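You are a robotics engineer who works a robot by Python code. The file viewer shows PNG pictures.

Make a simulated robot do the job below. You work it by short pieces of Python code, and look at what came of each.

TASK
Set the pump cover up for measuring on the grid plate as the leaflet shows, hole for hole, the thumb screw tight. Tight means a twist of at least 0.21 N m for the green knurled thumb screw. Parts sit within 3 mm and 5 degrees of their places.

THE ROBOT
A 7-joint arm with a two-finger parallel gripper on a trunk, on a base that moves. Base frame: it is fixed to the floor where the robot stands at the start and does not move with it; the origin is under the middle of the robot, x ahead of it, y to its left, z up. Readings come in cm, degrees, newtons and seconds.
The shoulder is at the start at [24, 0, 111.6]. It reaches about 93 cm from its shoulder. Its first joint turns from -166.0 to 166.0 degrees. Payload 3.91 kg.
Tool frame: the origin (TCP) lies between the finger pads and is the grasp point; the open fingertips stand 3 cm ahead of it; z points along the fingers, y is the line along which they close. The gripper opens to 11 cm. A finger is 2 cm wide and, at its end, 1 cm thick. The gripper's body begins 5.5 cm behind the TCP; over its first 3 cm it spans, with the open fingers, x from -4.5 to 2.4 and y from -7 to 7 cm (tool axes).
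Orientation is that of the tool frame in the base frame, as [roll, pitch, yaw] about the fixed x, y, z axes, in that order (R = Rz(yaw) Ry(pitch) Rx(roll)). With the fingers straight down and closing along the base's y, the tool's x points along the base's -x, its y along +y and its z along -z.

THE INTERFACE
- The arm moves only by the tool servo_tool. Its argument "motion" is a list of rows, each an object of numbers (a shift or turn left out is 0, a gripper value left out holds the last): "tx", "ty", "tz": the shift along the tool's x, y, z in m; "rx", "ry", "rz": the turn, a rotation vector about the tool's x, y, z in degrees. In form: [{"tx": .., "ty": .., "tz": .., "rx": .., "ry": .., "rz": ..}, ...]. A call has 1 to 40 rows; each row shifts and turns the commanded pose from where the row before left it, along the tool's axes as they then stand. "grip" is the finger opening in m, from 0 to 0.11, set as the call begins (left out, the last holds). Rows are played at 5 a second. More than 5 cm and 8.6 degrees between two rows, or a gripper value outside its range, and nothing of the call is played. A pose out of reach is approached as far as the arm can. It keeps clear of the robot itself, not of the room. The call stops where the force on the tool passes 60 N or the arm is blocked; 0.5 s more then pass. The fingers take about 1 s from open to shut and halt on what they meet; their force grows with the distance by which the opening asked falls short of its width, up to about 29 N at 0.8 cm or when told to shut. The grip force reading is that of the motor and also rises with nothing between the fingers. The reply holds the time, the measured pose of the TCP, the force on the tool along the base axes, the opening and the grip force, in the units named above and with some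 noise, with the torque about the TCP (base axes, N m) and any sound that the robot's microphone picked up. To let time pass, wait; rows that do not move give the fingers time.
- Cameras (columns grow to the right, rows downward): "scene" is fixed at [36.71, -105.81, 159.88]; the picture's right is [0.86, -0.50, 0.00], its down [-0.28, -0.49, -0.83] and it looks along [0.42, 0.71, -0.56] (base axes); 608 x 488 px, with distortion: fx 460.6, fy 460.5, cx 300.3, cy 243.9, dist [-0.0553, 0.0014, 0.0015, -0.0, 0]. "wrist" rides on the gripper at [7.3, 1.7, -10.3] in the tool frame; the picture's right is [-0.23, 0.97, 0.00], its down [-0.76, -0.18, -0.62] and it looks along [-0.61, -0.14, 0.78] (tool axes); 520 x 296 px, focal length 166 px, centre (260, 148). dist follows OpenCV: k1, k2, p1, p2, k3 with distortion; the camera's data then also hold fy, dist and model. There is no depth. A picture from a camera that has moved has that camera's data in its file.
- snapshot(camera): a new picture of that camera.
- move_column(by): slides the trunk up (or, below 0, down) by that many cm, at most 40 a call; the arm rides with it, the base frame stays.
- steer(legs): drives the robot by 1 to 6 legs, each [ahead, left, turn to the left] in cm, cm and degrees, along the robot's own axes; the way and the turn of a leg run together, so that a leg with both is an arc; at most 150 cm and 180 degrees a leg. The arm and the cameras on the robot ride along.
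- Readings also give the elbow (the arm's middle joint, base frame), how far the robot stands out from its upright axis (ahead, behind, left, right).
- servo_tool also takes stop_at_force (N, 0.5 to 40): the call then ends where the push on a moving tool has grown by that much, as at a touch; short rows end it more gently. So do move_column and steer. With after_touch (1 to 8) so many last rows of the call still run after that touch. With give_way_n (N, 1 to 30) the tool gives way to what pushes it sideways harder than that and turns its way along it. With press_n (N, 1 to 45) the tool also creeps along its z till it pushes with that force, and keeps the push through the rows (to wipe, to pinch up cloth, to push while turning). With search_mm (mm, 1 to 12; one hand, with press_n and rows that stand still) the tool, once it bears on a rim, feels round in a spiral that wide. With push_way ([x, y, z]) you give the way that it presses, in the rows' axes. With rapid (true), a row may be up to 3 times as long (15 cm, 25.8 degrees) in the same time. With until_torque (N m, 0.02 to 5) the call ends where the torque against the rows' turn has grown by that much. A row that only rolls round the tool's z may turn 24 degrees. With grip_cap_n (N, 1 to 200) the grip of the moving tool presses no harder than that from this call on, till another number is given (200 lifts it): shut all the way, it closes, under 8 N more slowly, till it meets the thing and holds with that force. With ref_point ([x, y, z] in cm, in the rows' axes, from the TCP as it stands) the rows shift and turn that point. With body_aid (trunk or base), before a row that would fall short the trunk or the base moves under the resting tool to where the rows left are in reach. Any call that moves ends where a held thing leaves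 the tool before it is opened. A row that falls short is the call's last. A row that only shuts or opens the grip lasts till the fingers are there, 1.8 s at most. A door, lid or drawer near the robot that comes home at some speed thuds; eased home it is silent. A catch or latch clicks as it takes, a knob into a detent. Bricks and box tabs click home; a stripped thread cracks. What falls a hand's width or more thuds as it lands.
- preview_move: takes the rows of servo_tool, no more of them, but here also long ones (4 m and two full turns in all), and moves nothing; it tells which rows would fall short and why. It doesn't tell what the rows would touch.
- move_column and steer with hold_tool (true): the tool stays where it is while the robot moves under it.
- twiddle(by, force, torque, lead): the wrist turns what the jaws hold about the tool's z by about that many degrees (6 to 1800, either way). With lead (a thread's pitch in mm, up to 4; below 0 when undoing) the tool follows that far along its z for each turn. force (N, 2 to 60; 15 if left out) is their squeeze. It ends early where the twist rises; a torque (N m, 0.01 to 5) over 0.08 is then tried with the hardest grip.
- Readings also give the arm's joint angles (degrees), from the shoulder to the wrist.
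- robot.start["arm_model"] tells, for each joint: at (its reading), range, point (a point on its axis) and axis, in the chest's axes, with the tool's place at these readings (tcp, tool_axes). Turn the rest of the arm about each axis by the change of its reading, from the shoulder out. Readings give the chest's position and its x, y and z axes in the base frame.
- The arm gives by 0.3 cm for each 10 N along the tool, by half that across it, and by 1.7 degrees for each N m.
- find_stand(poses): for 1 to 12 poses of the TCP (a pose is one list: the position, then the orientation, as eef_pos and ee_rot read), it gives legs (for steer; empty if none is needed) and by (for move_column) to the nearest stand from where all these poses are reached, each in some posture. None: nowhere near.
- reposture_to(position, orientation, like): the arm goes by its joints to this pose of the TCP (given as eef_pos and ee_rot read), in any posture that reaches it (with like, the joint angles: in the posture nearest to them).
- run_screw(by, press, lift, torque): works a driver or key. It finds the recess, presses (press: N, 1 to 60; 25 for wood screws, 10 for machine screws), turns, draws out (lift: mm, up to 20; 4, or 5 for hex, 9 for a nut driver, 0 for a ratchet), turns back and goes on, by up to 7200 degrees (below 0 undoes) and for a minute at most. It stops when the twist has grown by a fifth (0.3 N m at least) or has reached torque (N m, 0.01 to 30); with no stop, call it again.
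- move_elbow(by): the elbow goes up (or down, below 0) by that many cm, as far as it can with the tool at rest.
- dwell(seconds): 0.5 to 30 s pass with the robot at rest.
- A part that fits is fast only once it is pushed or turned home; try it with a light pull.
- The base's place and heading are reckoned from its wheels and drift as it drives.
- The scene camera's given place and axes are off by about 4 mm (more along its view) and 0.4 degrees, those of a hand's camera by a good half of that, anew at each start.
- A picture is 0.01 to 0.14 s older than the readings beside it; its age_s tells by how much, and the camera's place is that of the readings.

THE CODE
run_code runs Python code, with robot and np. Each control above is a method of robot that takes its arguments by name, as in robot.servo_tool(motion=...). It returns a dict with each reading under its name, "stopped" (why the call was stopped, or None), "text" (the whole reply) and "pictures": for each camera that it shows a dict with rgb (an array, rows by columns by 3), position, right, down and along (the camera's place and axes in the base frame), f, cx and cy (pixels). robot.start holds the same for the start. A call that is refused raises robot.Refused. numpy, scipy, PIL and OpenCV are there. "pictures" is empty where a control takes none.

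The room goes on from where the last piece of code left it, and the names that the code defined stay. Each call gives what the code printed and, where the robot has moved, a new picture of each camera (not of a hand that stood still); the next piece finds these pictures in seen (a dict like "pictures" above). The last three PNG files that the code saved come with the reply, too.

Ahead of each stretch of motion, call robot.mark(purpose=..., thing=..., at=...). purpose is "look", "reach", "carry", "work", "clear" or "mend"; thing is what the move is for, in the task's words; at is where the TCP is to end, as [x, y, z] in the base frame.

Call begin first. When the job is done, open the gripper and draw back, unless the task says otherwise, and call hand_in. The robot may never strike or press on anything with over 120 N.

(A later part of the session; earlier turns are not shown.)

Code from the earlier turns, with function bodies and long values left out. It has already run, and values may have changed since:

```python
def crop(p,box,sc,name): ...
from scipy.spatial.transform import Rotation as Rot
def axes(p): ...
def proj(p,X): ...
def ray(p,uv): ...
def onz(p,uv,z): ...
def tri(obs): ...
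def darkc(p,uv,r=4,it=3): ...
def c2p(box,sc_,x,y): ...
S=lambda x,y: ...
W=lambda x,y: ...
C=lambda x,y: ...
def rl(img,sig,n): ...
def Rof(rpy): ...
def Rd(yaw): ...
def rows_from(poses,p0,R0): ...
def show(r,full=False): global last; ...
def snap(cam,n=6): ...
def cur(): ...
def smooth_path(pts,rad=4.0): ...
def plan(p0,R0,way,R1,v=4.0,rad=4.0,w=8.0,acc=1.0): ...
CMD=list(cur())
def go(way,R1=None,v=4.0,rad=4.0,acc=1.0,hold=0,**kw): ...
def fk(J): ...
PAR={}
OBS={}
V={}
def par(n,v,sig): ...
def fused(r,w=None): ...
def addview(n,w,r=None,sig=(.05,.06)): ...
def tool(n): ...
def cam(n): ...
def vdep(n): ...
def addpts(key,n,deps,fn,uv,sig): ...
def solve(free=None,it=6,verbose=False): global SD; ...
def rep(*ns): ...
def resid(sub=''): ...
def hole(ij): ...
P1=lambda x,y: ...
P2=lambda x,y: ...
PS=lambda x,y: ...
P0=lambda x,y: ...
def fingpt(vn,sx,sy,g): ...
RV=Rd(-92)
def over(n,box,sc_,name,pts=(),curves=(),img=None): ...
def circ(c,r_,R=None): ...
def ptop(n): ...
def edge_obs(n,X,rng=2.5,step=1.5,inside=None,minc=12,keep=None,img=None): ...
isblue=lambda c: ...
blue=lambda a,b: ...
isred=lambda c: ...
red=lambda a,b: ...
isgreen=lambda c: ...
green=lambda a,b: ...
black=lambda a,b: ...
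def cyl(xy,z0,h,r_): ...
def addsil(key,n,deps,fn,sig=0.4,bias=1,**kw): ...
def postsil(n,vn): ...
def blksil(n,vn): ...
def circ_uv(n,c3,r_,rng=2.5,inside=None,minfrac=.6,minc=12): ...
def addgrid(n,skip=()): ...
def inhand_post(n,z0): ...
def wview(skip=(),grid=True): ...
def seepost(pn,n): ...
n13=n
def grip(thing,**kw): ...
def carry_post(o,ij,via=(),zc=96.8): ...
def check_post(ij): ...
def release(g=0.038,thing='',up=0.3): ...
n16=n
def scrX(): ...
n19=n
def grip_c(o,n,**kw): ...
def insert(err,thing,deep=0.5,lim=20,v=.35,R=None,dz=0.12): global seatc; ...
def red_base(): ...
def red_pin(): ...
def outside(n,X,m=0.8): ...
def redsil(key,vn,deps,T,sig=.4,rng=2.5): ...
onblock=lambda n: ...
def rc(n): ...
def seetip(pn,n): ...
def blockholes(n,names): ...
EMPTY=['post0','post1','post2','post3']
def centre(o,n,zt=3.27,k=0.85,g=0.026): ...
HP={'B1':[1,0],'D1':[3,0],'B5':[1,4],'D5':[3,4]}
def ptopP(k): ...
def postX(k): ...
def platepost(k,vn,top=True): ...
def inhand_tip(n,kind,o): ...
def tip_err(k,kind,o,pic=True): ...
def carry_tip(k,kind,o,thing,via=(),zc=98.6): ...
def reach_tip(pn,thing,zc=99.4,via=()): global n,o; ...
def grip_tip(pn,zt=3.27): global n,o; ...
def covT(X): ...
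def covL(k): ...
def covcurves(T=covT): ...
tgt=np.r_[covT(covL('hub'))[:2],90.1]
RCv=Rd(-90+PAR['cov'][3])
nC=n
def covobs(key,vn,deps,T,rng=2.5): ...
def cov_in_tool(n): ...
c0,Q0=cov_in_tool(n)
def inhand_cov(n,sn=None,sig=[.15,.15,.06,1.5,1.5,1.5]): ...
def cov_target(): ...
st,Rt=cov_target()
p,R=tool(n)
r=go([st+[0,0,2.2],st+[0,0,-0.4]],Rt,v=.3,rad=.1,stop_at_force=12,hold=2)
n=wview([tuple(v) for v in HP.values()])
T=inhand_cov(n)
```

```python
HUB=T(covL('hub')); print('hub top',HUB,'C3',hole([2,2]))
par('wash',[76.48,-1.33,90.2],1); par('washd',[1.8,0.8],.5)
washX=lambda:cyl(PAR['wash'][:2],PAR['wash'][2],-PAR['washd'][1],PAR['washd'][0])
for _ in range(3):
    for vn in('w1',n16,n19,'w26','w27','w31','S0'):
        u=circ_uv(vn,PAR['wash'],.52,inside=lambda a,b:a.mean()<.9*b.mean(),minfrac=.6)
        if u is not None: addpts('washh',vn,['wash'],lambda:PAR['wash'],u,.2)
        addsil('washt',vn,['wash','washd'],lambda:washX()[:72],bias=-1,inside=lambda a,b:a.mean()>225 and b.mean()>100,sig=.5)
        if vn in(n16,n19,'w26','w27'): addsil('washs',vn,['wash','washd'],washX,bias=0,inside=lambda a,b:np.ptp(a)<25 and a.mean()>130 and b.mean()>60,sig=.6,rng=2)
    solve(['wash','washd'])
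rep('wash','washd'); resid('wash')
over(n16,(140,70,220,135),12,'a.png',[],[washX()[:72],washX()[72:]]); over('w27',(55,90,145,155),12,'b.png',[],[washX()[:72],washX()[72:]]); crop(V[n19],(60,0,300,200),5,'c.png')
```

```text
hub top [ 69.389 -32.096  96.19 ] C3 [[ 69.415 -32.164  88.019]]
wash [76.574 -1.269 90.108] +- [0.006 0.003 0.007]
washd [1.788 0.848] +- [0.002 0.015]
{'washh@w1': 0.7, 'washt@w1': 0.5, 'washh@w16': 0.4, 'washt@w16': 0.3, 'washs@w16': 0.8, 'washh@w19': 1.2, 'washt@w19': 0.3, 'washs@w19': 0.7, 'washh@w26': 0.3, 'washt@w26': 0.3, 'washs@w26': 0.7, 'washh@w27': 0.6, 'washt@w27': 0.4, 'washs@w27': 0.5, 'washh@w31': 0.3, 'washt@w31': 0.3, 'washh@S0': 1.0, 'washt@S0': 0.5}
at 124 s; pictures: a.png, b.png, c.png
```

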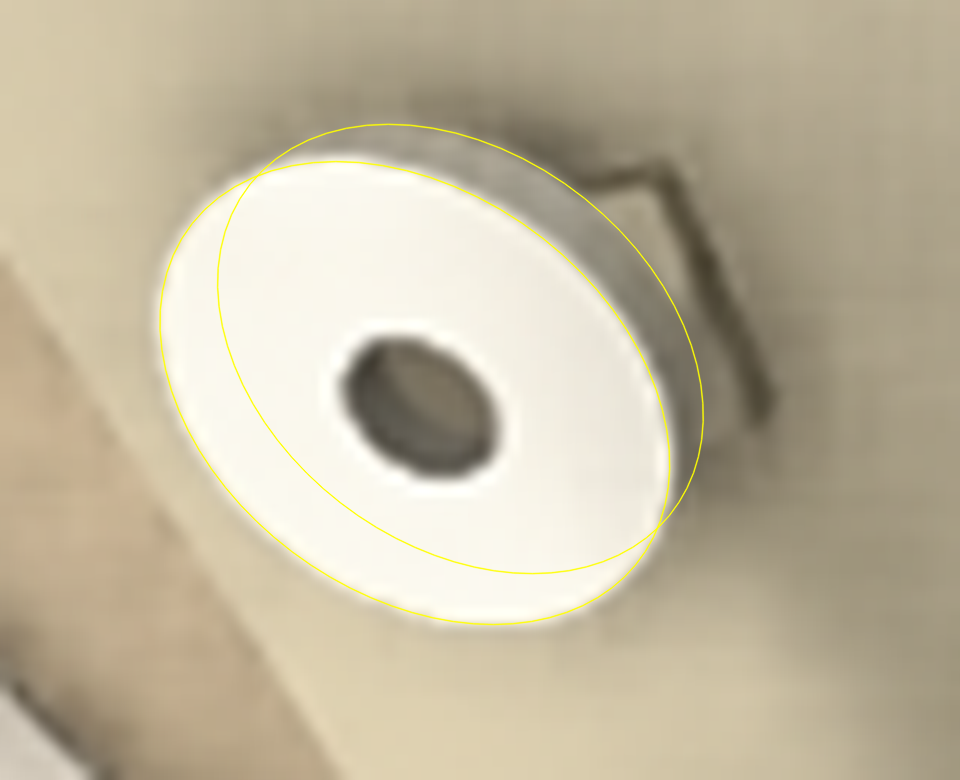

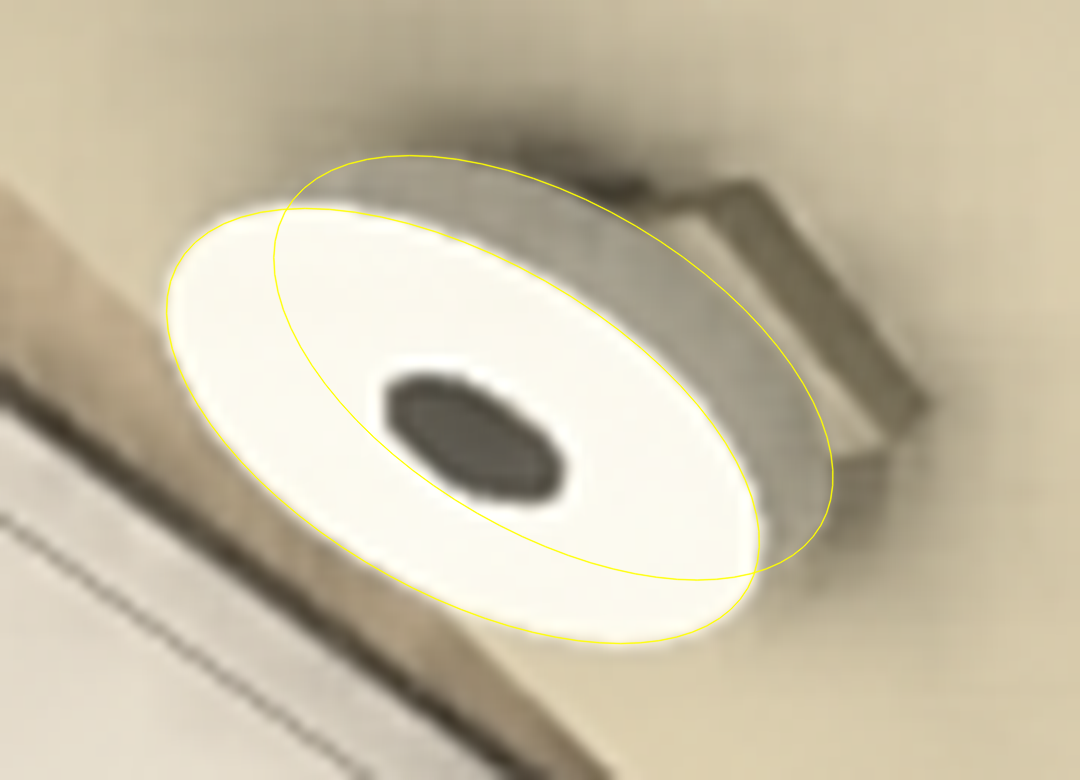

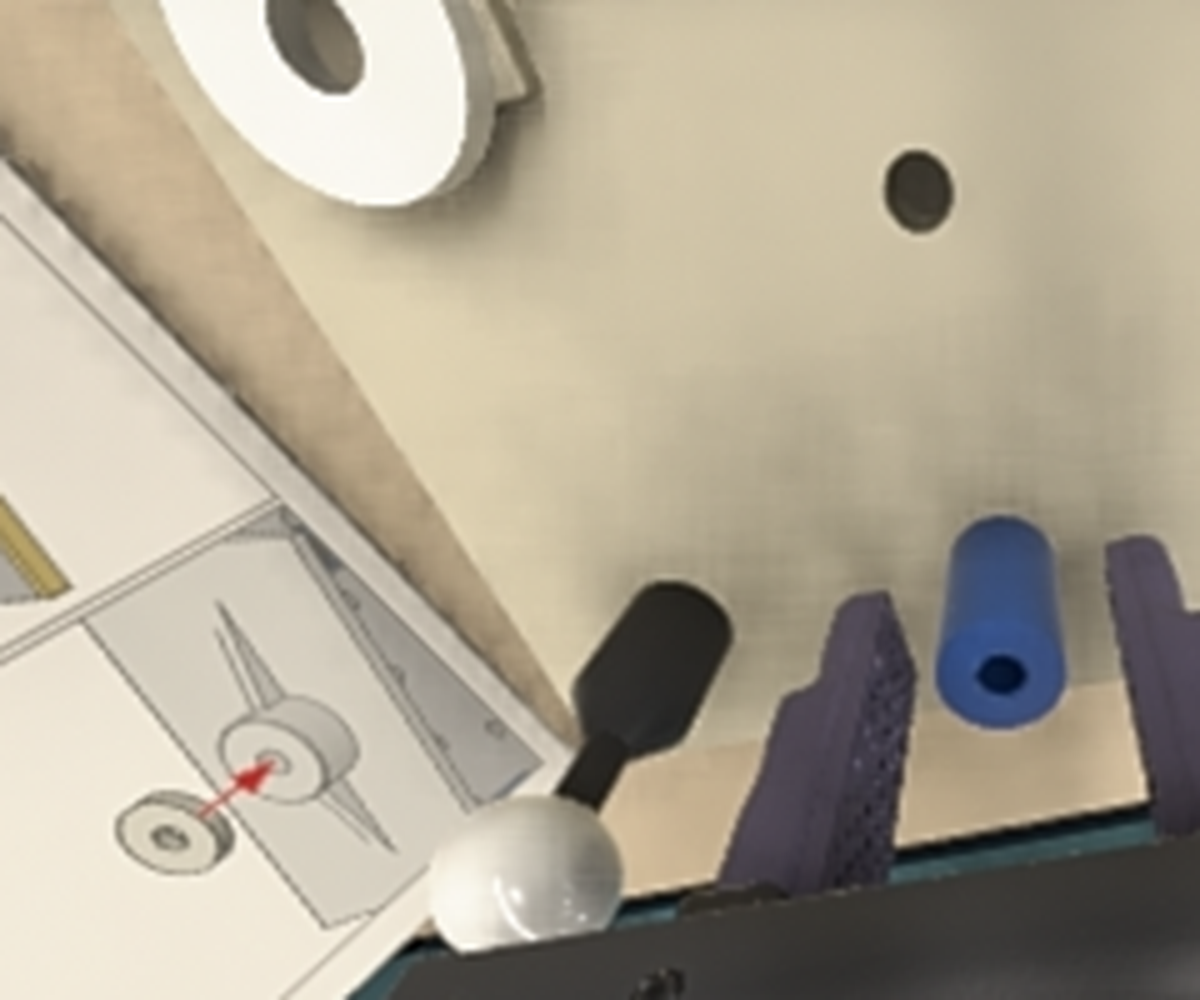

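```python
b=onz(cam('w27'),c2p((55,90),12,755,180),PAR['blockz'][0]); d=ray(cam('w27'),c2p((55,90),12,698,210)); c=cam('w27')['position']; t=((b-c)[:2]@d[:2])/(d[:2]@d[:2]); print('pedestal',b,c+t*d)
CMD[:]=tool(n)
robot.mark(purpose='clear',thing='pump cover',at=list(CMD[0]))
go([CMD[0]+[0,0,-0.08]],grip=0.058)
tgt=np.r_[PAR['wash'][:2],92.55]
robot.mark(purpose='reach',thing='washer',at=list(tgt))
r=go([np.r_[CMD[0][:2],102.2],np.r_[tgt[:2],102.2],tgt],RV,rad=[2.5,3.5],acc=.7,hold=1)
n=wview(grid=False); blockholes(n,EMPTY)
def washobs(key,vn,deps,T):
    u=circ_uv(vn,T(np.zeros(3)),.52,inside=lambda a,b:a.mean()<.9*b.mean(),minfrac=.6)
    if u is not None: addpts(key+'h',vn,deps,lambda:T(np.zeros(3)),u,.2)
    return u,addsil(key+'t',vn,deps,lambda:T(circ([0,0,0],PAR['washd'][0])),bias=-1,inside=lambda a,b:a.mean()>1.08*b.mean() and b.mean()>90,sig=.5,minc=8)
for _ in range(2): k=washobs('wash',n,['wash'],lambda X:X+PAR['wash']); solve(['wash','d'+n])
p,R=tool(n); o=R.inv().apply(PAR['wash']-p); print(k,o,p,R.as_euler('xyz',degrees=True))
over(n,(190,70,330,180),8,'a.png',[],[washX()[:72],washX()[72:]])
addview('S10',snap('scene')); over('S10',(200,220,340,350),8,'b.png',[HUB],[])
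```

```text
pedestal [74.583 -2.105 88.617] [74.588 -2.132 89.179]
t 124.5 p [69.44, -32.04, 97.4] r [-180.0, -0.1, -89.7] F [0.3, -0.2, -0.9] T [0.02, -0.01, -0.01] g 5.78 0.1 | None ["joints allow a turn about the tool's z of: [160.0, -190.0]"]
   rows 1 meas-cmd [ 0.064 -0.024  0.047] [0.003 0.054 0.055] J [-48.9, 107.0, 88.6, 124.7, 75.1, 81.4, 14.5]
t 128.1 p [76.44, -1.37, 92.55] r [-179.9, -0.2, -91.8] F [0.0, 0.0, 0.3] T [0.0, 0.02, 0.0] g 5.78 0.0 | None ["joints allow a turn about the tool's z of: [100.0, -240.0]"]
   rows 18 meas-cmd [-0.134 -0.101  0.   ] [-0.203 -0.093  0.2  ] J [-77.3, 95.9, 92.5, 105.2, 84.9, 86.0, 64.0]
hole post1 [[0.734 0.239]]
hole post2 [[0.633 0.266]]
hole red1 [[0.96  0.175]]
hole blk0 [[1.186 0.019]]
(array([259.875, 127.545]), 76) [-0.167 -0.106  2.409] [76.459 -1.427 92.516] [-179.874   -0.122  -91.851]
at 128 s; pictures: scene, wrist, a.png, b.png
```

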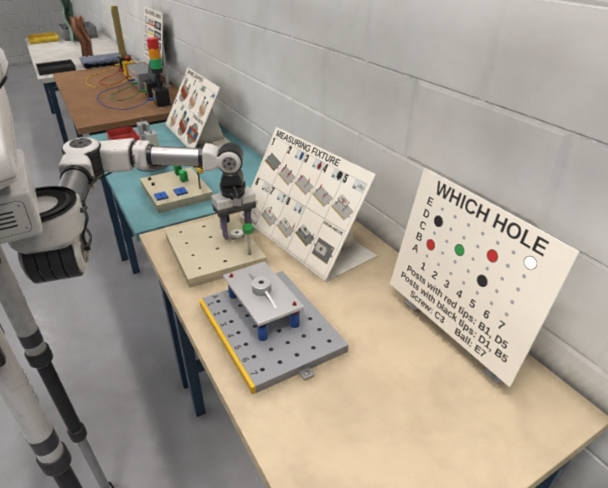

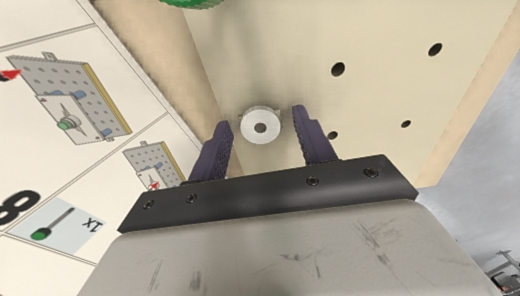

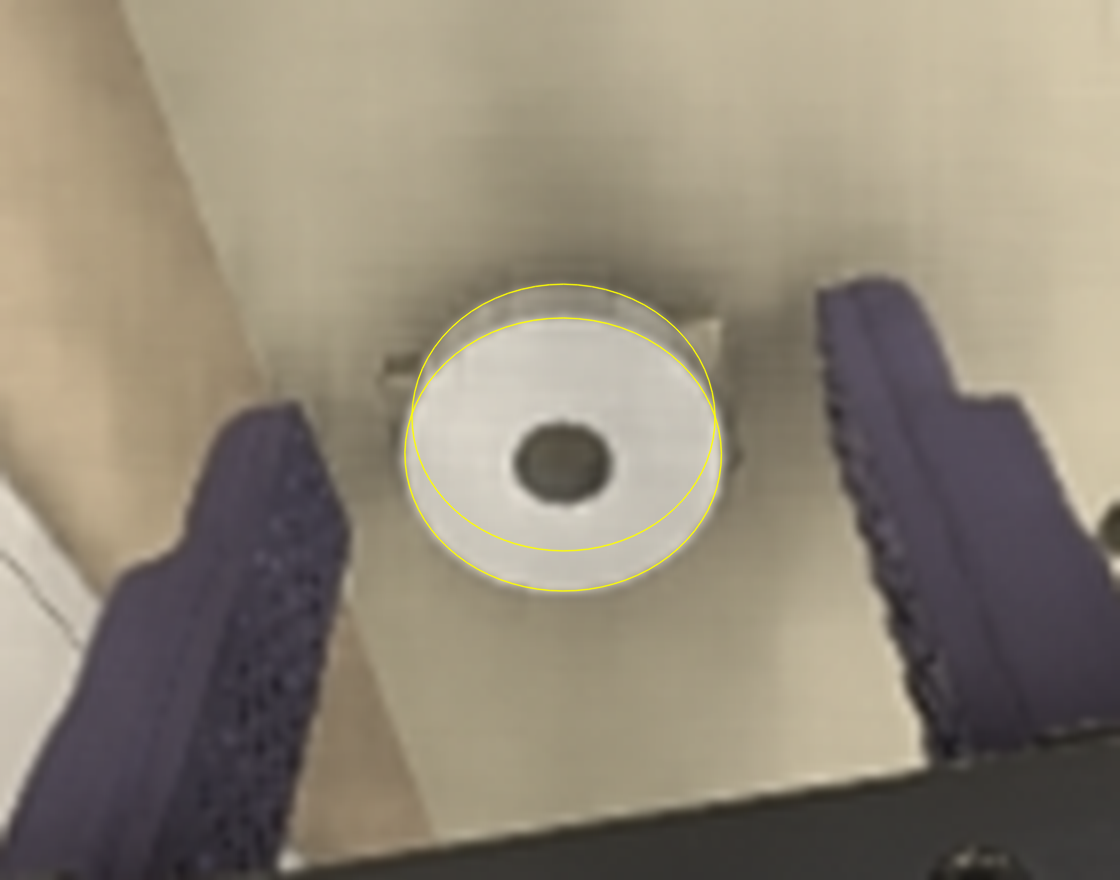

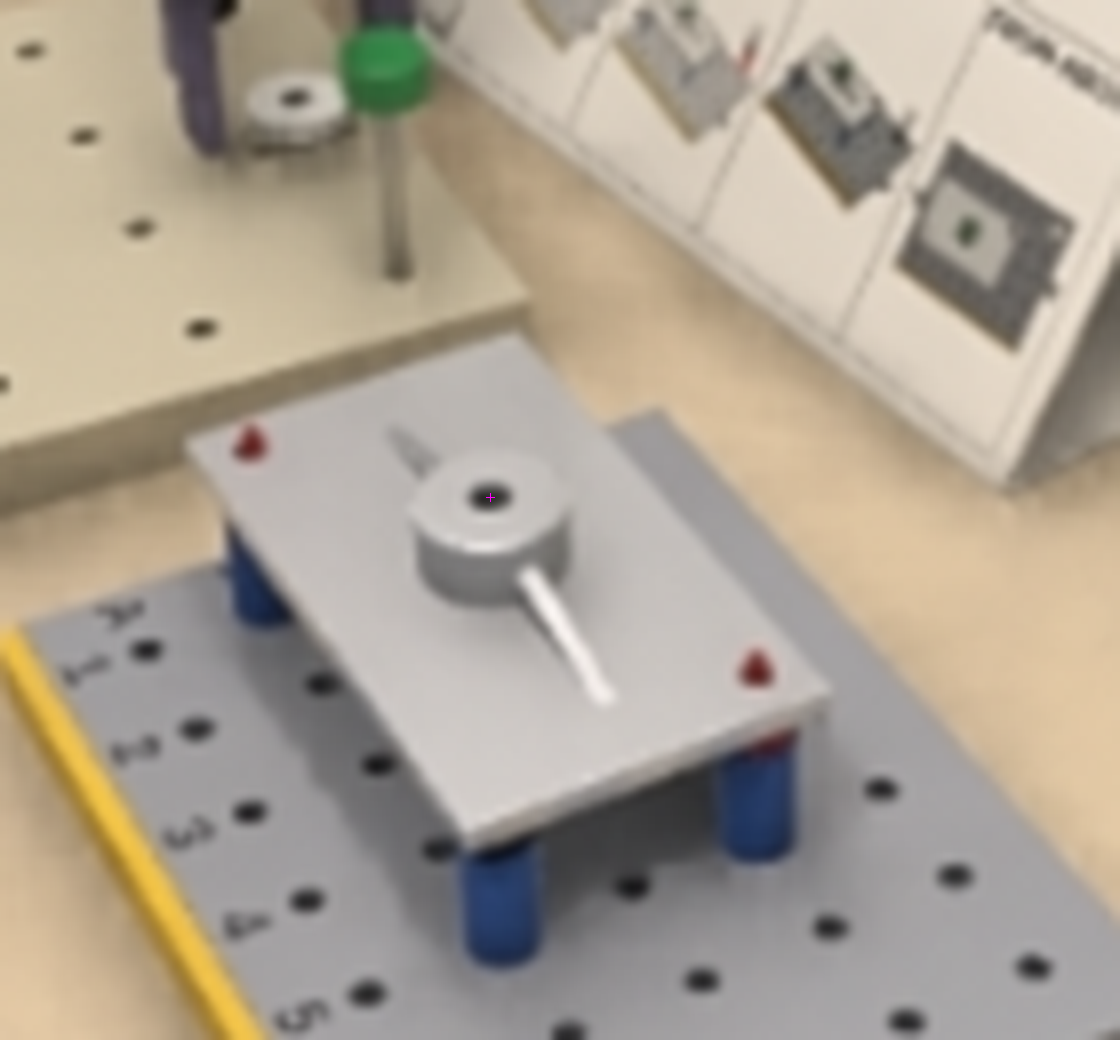

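```python
p,R=tool(n); go([CMD[0]+R.apply([o[0]*.75,o[1]*.75,0.02])],grip=0.0)
n=wview(grid=False); blockholes(n,EMPTY); solve(['d'+n]); p,R=tool(n); o=R.inv().apply(PAR['wash']-p); print(o)
def inhand_wash(n):
    par('iw',[o[0],0,o[2],0,0],[.2,.1,.04,1.5,1.5])
    def T(X):
        p,R=tool(n); a=PAR['iw']; Q=Rot.from_rotvec([a[3],a[4],0],degrees=True); return p+R.apply(a[:3]+Q.apply(X*[1,1,-1]))
    for _ in range(2): k=washobs('iw',n,['iw'],T); solve(['iw'])
    for key in [x for x in OBS if x.startswith('iw')]: OBS.pop(key)
    print(k); rep('iw'); return T
T=inhand_wash(n)
WT=np.array([69.41,-32.14,96.19+0.82])
if 3.3<last['grip_width']<3.7:
    st=WT-RV.apply(PAR['iw'][:3]); robot.mark(purpose='carry',thing='washer',at=list(st))
    CMD[0]=CMD[0]+[-0.07,-0.07,0]; CMD[1]=Rof([180.08,-0.1,-91.88])
    r=go([np.r_[CMD[0][:2],103],np.r_[st[:2],103],st+[0,0,1.0]],RV,rad=[3.5,3],acc=.7,hold=2)
    n=wview([tuple(v) for v in HP.values()]); T=inhand_wash(n); err=WT-T(np.zeros(3)); print('err',err,tool(n)[1].as_euler('xyz',degrees=True))
    over(n,(150,0,370,180),6,'a.png',[],[T(circ([0,0,0],1.79)),circ(HUB,2.18)])
```

```text
t 129.5 p [76.66, -1.29, 92.49] r [-179.9, -0.1, -92.8] F [0.2, 0.5, -0.1] T [0.01, -0.01, -0.48] g 3.99 28.7 | None ["joints allow a turn about the tool's z of: [100.0, -240.0]"]
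   rows 1 meas-cmd [ 0.002 -0.144 -0.04 ] [-0.104 -0.096 -0.8  ] J [-77.2, 95.8, 92.6, 104.9, 85.0, 85.9, 65.2]
hole post1 [[-0.117 -0.04 ]]
hole post2 [[-0.169  0.182]]
hole red1 [[0.282 0.105]]
hole blk0 [[ 0.529 -0.288]]
[ 0.025 -0.005  2.305]
(array([260.516, 126.066]), 55)
iw [ 0.027 -0.007  2.313  0.144  0.879] +- [0.022 0.011 0.037 0.774 0.584]
at 130 s; pictures: scene, wrist
```

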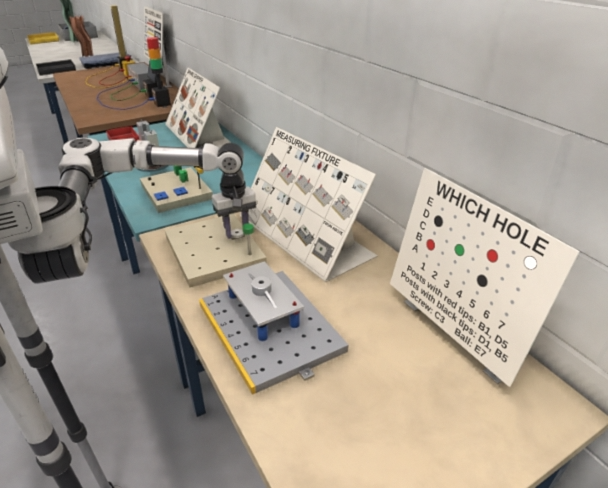

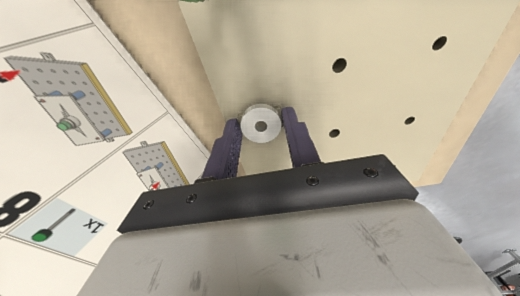

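```python
nW=n; print(tool(nW)[0])
Rb=Rot.from_euler('z',-3.6,degrees=True); wc=np.r_[PAR['wash'][:2],PAR['blockz']]
def wall(h,a=0): return wc+(Rb*Rot.from_euler('z',a,degrees=True)).apply(np.array([[-2.05,-.9,0],[-2.05,.9,0],[-2.05,.9,h],[-2.05,-.9,h]]))
over('w27',(95,90,145,145),20,'a.png',[],[wall(.7),circ(wc,1.79)])
over('w31',(115,145,185,200),16,'b.png',[],[wall(.7),wall(.7,90),circ(wc,1.79)])
crop(V[nW],(220,90,305,155),14,'c.png')
```

```text
[76.567 -1.241 92.411]
at 130 s; pictures: a.png, b.png, c.png
```

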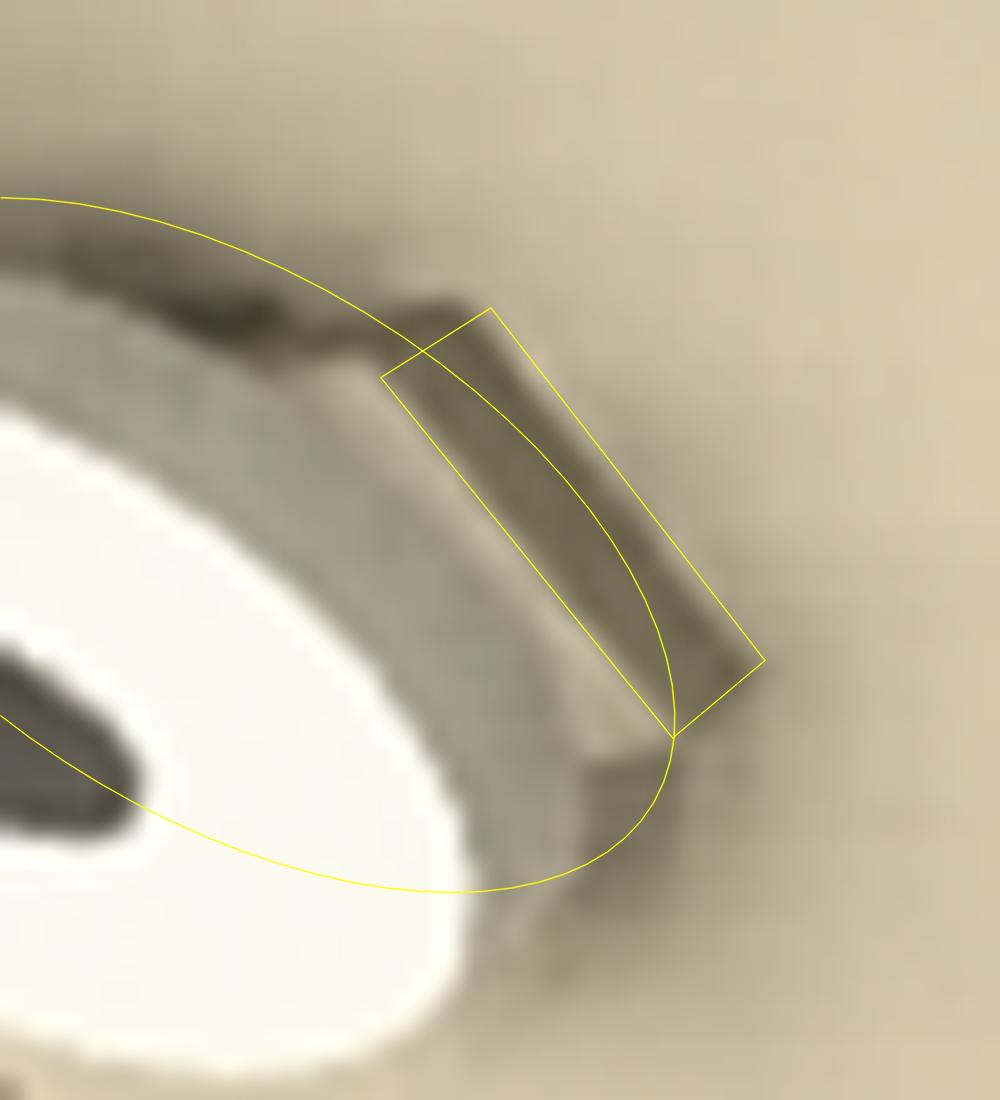

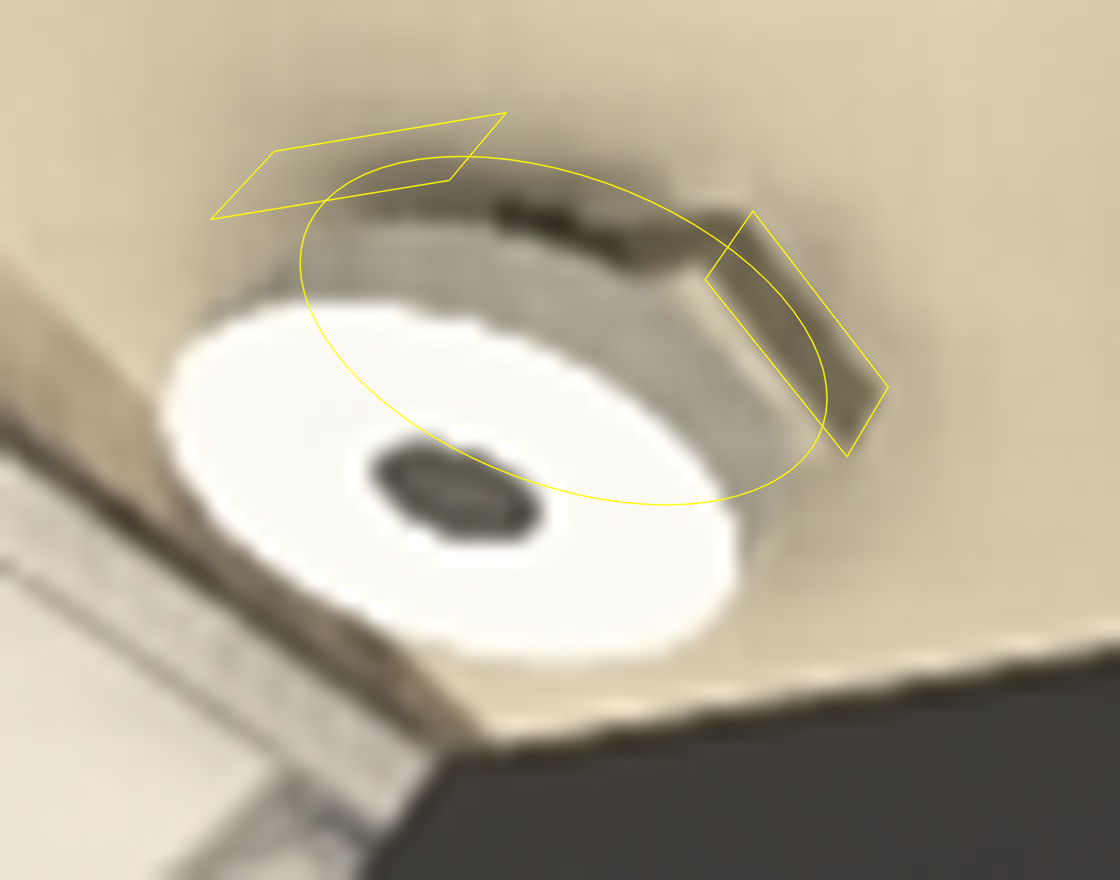

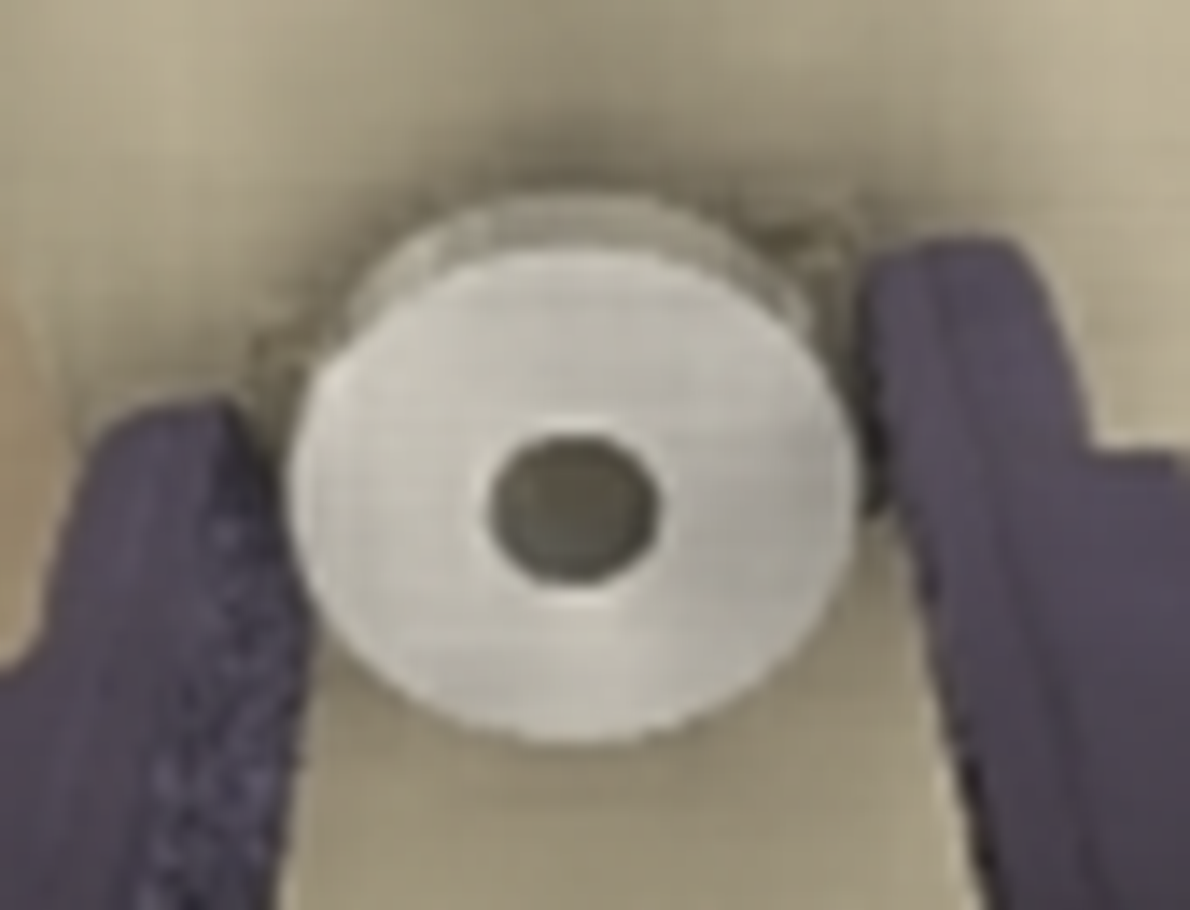

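```python
robot.mark(purpose='mend',thing='washer',at=[76.57,-1.27,92.68])
show(robot.servo_tool(motion=[{}],grip=0.046))
go([CMD[0]+[0,0,0.27]])
n=wview(grid=False); blockholes(n,EMPTY)
for _ in range(2): k=washobs('wash',n,['wash'],lambda X:X+PAR['wash']); solve(['d'+n])
p,R=tool(n); o=R.inv().apply(PAR['wash']-p); print(k,o,p,R.as_euler('xyz',degrees=True))
```

```text
t 130.3 p [76.66, -1.29, 92.48] r [-179.9, 0.0, -91.9] F [0.5, 0.2, 0.1] T [0.01, 0.0, 0.03] g 4.62 0.2 | None ['mean force: [0.06, 0.17, 0.1]', "joints allow a turn about the tool's z of: [100.0, -240.0]"]
t 130.8 p [76.55, -1.23, 92.8] r [-179.9, -0.1, -91.7] F [-0.7, -0.2, 0.1] T [-0.02, -0.01, -0.01] g 4.62 0.1 | None ["joints allow a turn about the tool's z of: [100.0, -240.0]"]
   rows 1 meas-cmd [-0.108 -0.084  0.   ] [-0.103 -0.097  0.3  ] J [-77.2, 96.0, 92.3, 104.9, 84.7, 86.1, 64.2]
hole post1 [[ 0.306 -0.144]]
hole post2 [[0.129 0.057]]
hole red1 [[ 0.549 -0.048]]
hole blk0 [[ 0.785 -0.304]]
(array([260.495, 124.397]), 69) [ 0.018 -0.008  2.632] [76.56  -1.245 92.738] [-179.818   -0.105  -91.752]
at 131 s; pictures: scene, wrist
```

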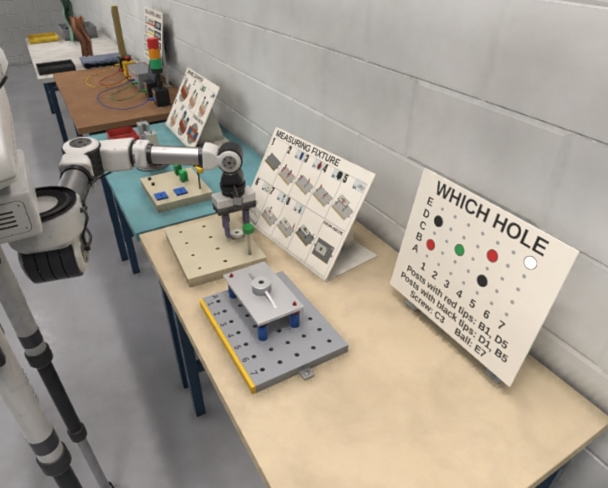

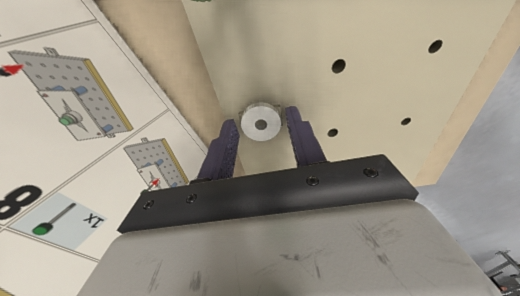

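```python
go([CMD[0]+[0,0,-0.05]],grip=0.0)
n=wview(grid=False); blockholes(n,EMPTY); solve(['d'+n]); p,R=tool(n); o=R.inv().apply(PAR['wash']-p); print(o)
T=inhand_wash(n)
if 3.2<last['grip_width']<3.7:
    st=WT-RV.apply(PAR['iw'][:3]); robot.mark(purpose='carry',thing='washer',at=list(st))
    CMD[0]=CMD[0]+[-0.08,-0.08,-0.03]; CMD[1]=Rof([180.12,-0.1,-91.8])
    r=go([np.r_[CMD[0][:2],103],np.r_[st[:2],103],st+[0,0,1.0]],RV,rad=[3.5,3],acc=.7,hold=2)
    n=wview([tuple(v) for v in HP.values()]); T=inhand_wash(n); err=WT-T(np.zeros(3)); print('err',err,tool(n)[1].as_euler('xyz',degrees=True))
    over(n,(150,0,370,180),6,'a.png',[],[T(circ([0,0,0],1.79)),circ(HUB,2.18)])
```

```text
t 132.1 p [76.56, -1.22, 92.79] r [-179.9, -0.1, -91.7] F [0.2, 0.0, 1.1] T [-0.04, 0.0, -0.01] g 3.47 29.1 | None ["joints allow a turn about the tool's z of: [100.0, -240.0]"]
   rows 1 meas-cmd [-0.098 -0.074  0.04 ] [-0.103 -0.097  0.3  ] J [-77.2, 96.0, 92.3, 104.8, 84.7, 86.1, 64.2]
hole post1 [[0.274 0.037]]
hole post2 [[0.122 0.182]]
hole red1 [[0.459 0.07 ]]
hole blk0 [[ 0.761 -0.192]]
[ 0.034 -0.     2.606]
(array([260.481, 124.346]), 51)
iw [ 0.04  -0.008  2.607 -0.076  0.879] +- [0.022 0.012 0.038 0.813 0.588]
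t 136.0 p [69.35, -31.87, 100.55] r [179.7, 0.3, -92.2] F [0.2, 0.0, -0.7] T [-0.02, 0.0, 0.01] g 3.47 29.3 | None ['mean force: [0.19, 0.12, -0.81]', "joints allow a turn about the tool's z of: [160.0, -190.0]"]
   rows 19 meas-cmd [-0.053  0.229 -0.067] [ 0.311  0.289 -0.199] J [-49.3, 105.8, 82.9, 123.5, 72.8, 87.3, 17.2]
w47 holes ['A1', 'A2', 'A3', 'A4'] [0.376 0.173]
w47 holes ['A1', 'A2', 'A3', 'A4'] [0.013 0.008]
(array([260.472, 124.244]), 29)
iw [ 0.036 -0.011  2.609 -0.039  0.697] +- [0.023 0.014 0.038 1.273 1.148]
err [ 0.082 -0.236 -0.911] [179.807   0.191 -92.18 ]
at 136 s; pictures: scene, wrist, a.png
```

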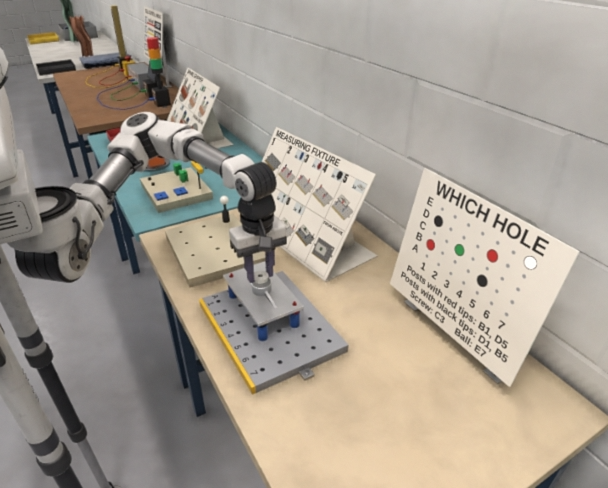

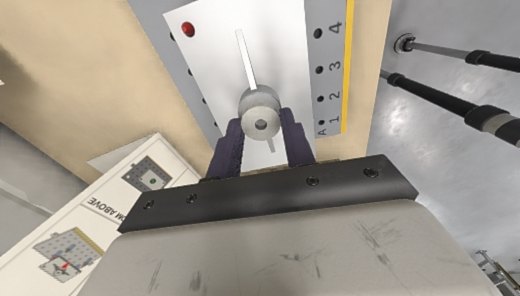

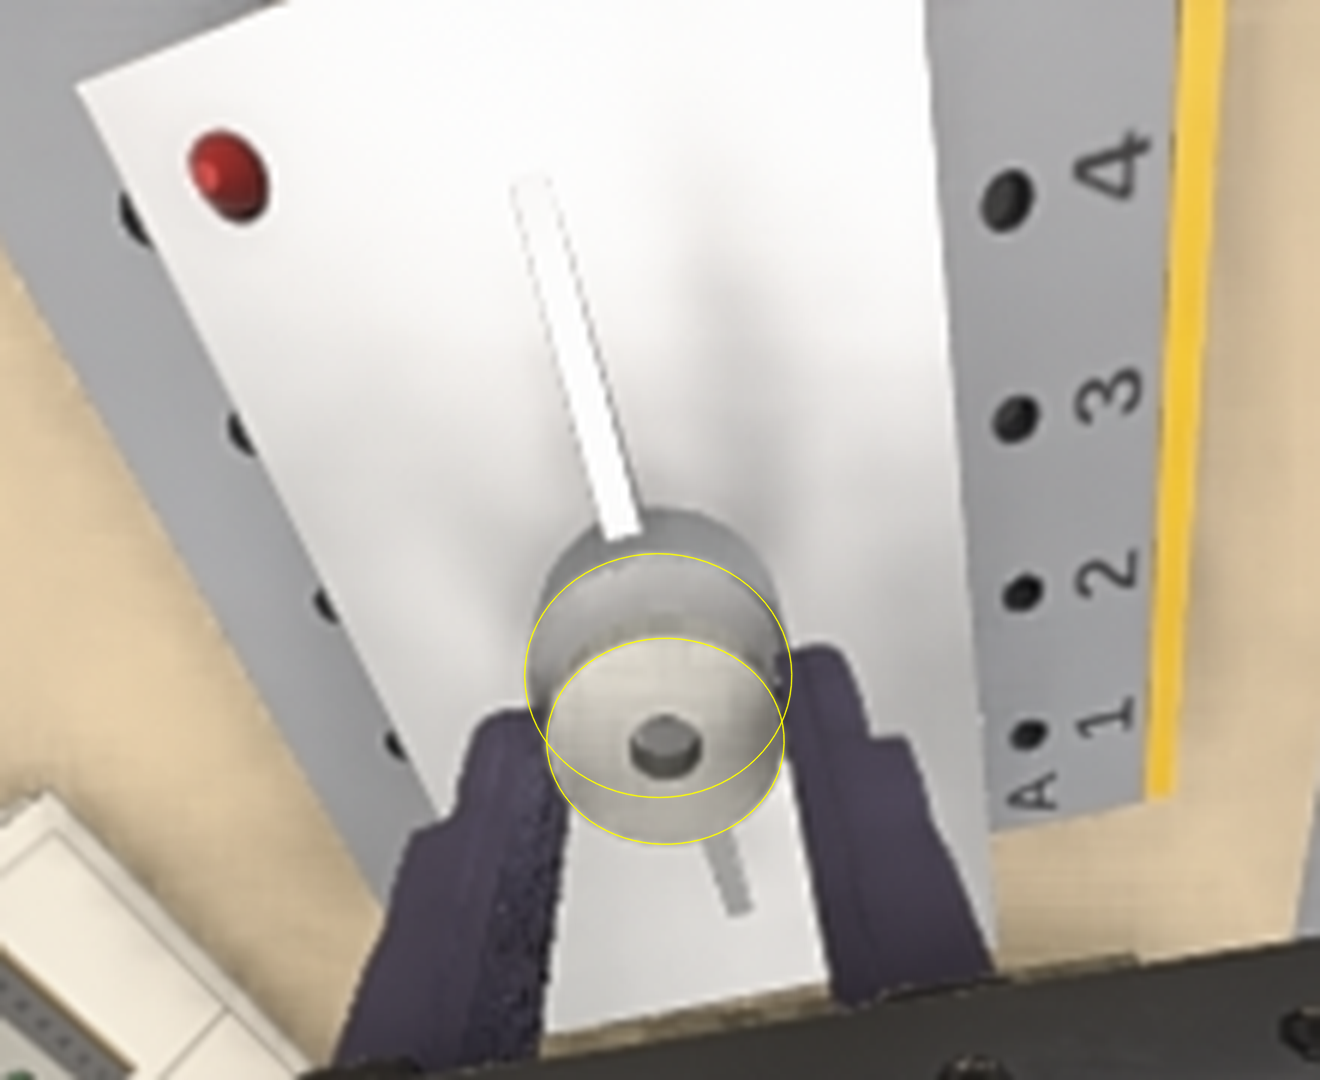

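```python
par('cov2',[69.39,-32.1,94.05,0],[.3,.3,.1,1])
def cov2T(X): a=PAR['cov2']; return a[:3]+Rot.from_euler('z',a[3],degrees=True).apply(X)
def cov2obs(vn,hub=False):
    X=lambda:cov2T(np.array([covL(k) for k in 'abcd']))
    a=addsil('c2e',vn,['cov2'],X,bias=0,step=5,sig=.6,inside=lambda a,b:np.ptp(a)<22 and a.mean()>1.1*b.mean() and b.mean()>90,keep=lambda q,nn:q[1]<112)
    if hub:
        u=circ_uv(vn,cov2T(covL('hub')),.6,inside=lambda a,b:a.mean()<.9*b.mean())
        if u is not None: addpts('c2h',vn,['cov2'],lambda:cov2T(covL('hub')),u,.2)
    return a
for _ in range(2): print(cov2obs('w42',True),cov2obs(n)); solve(['cov2','dw42','d'+n])
rep('cov2','d'+n); print(cov2T(covL('hub')),hole([2,2]))
def cview():
    n=wview([tuple(v) for v in HP.values()])
    for _ in range(2): cov2obs(n); solve(['d'+n])
    return n
T=inhand_wash(n); err=WT-T(np.zeros(3)); print(err)
CMD[1]=Rof([179.87,0.12,-92.1])
r=go([CMD[0]+err*[.8,.8,1]+[0,0,.25]],RV,v=.4)
n=cview(); T=inhand_wash(n); err=WT-T(np.zeros(3)); print('err',err,tool(n)[1].as_euler('xyz',degrees=True))
```

```text
48 46
47 48
cov2 [ 69.339 -32.085  94.093   0.141] +- [0.012 0.014 0.04  0.095]
dw47 [ 0.039 -0.024 -0.025 -0.008 -0.012 -0.002] +- [0.015 0.015 0.026 0.054 0.056 0.046]
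[ 69.363 -32.068  96.193] [[ 69.415 -32.164  88.019]]
(array([260.472, 124.244]), 29)
iw [ 0.036 -0.011  2.609 -0.039  0.697] +- [0.023 0.014 0.038 1.273 1.148]
[ 0.081 -0.236 -0.909]
t 137.2 p [69.34, -31.94, 100.05] r [179.9, 0.0, -92.1] F [-0.1, 0.4, 0.6] T [-0.01, 0.02, -0.03] g 3.47 29.4 | None ["joints allow a turn about the tool's z of: [160.0, -190.0]"]
   rows 3 meas-cmd [-0.127  0.348  0.092] [ 0.004  0.1   -0.1  ] J [-48.9, 105.4, 83.8, 123.4, 73.6, 86.8, 17.0]
w48 holes ['A1', 'A2', 'A3', 'A4'] [0.396 0.317]
w48 holes ['A1', 'A2', 'A3', 'A4'] [ 0.007 -0.002]
(array([260.479, 124.334]), 27)
iw [ 0.036 -0.006  2.605  0.106  0.532] +- [0.023 0.015 0.038 1.27  1.01 ]
err [-0.053 -0.115 -0.298] [179.861   0.059 -92.113]
at 137 s; pictures: scene, wrist
```

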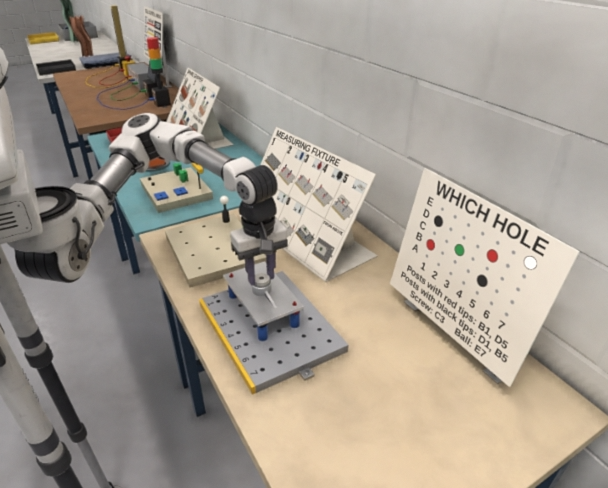

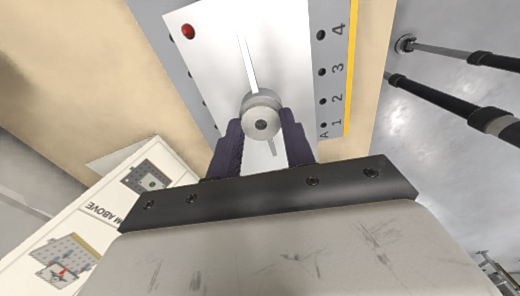

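```python
a=CMD[0]+[err[0]*.7,err[1]*.85,-0.08]
ps=[(a,CMD[1]),(a+[0,0,-.17],CMD[1]),(a+[0,0,-.32],CMD[1]),(a+[0,0,-.32],CMD[1]),(a+[0,0,-.32],CMD[1])]
show(robot.servo_tool(motion=rows_from(ps,*CMD))); CMD[:]=ps[-1]
n=cview(); T=inhand_wash(n); err=WT-T(np.zeros(3)); print('err',err,tool(n)[1].as_euler('xyz',degrees=True))
over(n,(200,60,320,160),8,'a.png',[],[])
```

```text
t 138.3 p [69.44, -32.2, 99.67] r [179.9, 0.1, -92.1] F [-0.3, 1.1, 2.7] T [-0.01, -0.04, 0.01] g 3.47 29.0 | None ['mean force: [0.01, 0.75, 2.26]', "joints allow a turn about the tool's z of: [160.0, -190.0]"]
w49 holes ['A1', 'A2', 'A3', 'A4'] [-0.055  0.22 ]
w49 holes ['A1', 'A2', 'A3', 'A4'] [0.003 0.012]
(array([260.466, 124.323]), 28)
iw [ 0.041 -0.011  2.605  0.053  0.869] +- [0.023 0.015 0.038 1.263 0.911]
err [-0.042  0.129 -0.004] [179.907   0.103 -92.114]
at 138 s; pictures: scene, wrist, a.png
```

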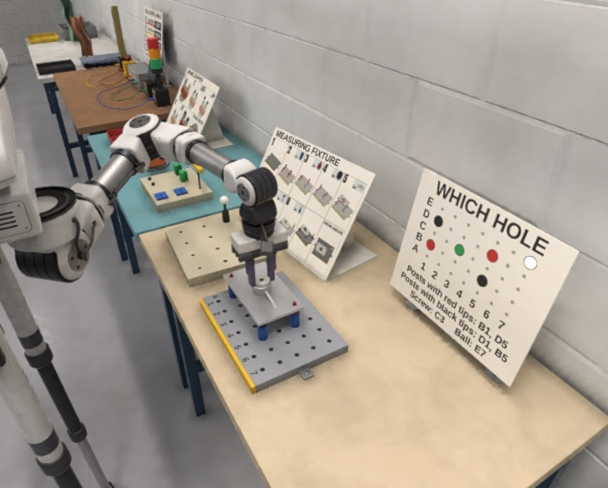

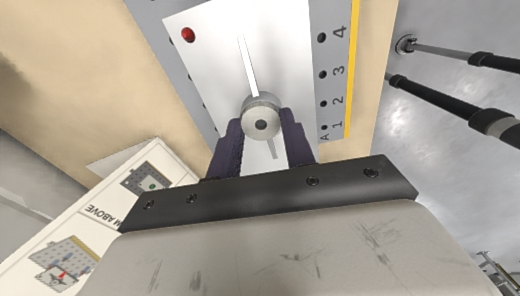

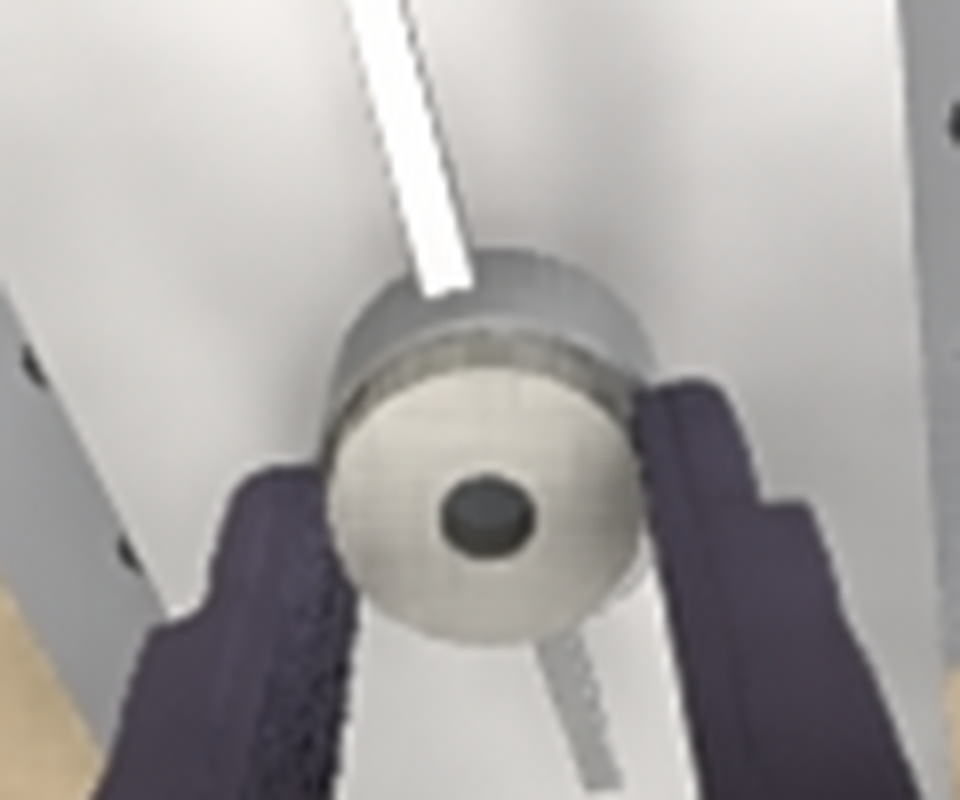

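```python
go([CMD[0]+[-0.04,0.15,0.06]],hold=2)
n=cview(); T=inhand_wash(n); err=WT-T(np.zeros(3)); print('err',err,tool(n)[1].as_euler('xyz',degrees=True))
# screw: shaft + head
par('scr',[75.99,-11,96.0,0,0],[1,1,1,2,2]); par('shaft',[0.4],.2)
def scrT(X): a=PAR['scr']; return a[:3]+Rot.from_rotvec([a[3],a[4],0],degrees=True).apply(X)
def shaftsil(key,vn,deps,T,z0,z1,**kw):
    ax=np.diff(proj(cam(vn),T(np.array([[0,0,z0],[0,0,z1]]))),axis=0)[0]; ax/=np.linalg.norm(ax)
    return addsil(key,vn,deps+['shaft'],lambda:T(cyl([0,0],z0,z1-z0,PAR['shaft'][0])),keep=lambda q,nn:abs(nn@ax)<.15,**kw)
for _ in range(3):
    k=[shaftsil('shaft',vn,['scr'],scrT,-6.8,-1,inside=lambda a,b:a.mean()<.95*b.mean() and not isgreen(a) and not isgreen(b),minc=8,sig=.5) for vn in('w2','w3','w5',n13,'w22','w23','w31')]
    for vn in ('w2','w3','w5',n13,'w22','w23'): addsil('scr',vn,['scr','scrd'],scrX,inside=lambda a,b:green(a,b) and b.mean()>100,sig=.6,step=3)
    solve(['scr','scrd','shaft'])
print(k); rep('scr','scrd','shaft'); print(scrT([0,0,-7.4]))
over('w22',(0,120,160,250),8,'a.png',[],[scrX()[:72],scrX()[72:],scrT(circ([0,0,-7.4],PAR['shaft'][0]))])
crop(V[nW],(10,190,110,260),10,'b.png')
```

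```text
t 139.0 p [69.47, -32.16, 99.49] r [180.0, 0.0, -92.1] F [-1.2, 0.7, 3.1] T [-0.02, -0.04, 0.02] g 3.47 28.9 | None ['mean force: [0.3, -0.82, 2.85]', "joints allow a turn about the tool's z of: [160.0, -190.0]"]
   rows 3 meas-cmd [ 0.08   0.076 -0.128] [ 0.   0.  -0.1] J [-48.8, 105.2, 84.1, 123.7, 74.1, 86.4, 16.7]
w50 holes ['A1', 'A2', 'A3', 'A4'] [-0.2   -0.289]
w50 holes ['A1', 'A2', 'A3', 'A4'] [-0.002 -0.008]
(array([260.46 , 124.326]), 30)
iw [ 0.041 -0.01   2.604  0.086  0.723] +- [0.022 0.015 0.038 1.255 0.918]
err [-0.007  0.035  0.018] [-179.994    0.005  -92.156]
[32, 62, 49, 65, 87, 91, 92]
scr [ 75.93  -10.999  95.974   0.096  -0.272] +- [0.005 0.003 0.007 0.045 0.092]
scrd [1.492 1.541] +- [0.003 0.008]
shaft [0.47] +- [0.002]
[ 75.966 -10.986  88.574]
at 139 s; pictures: scene, wrist, a.png, b.png
```

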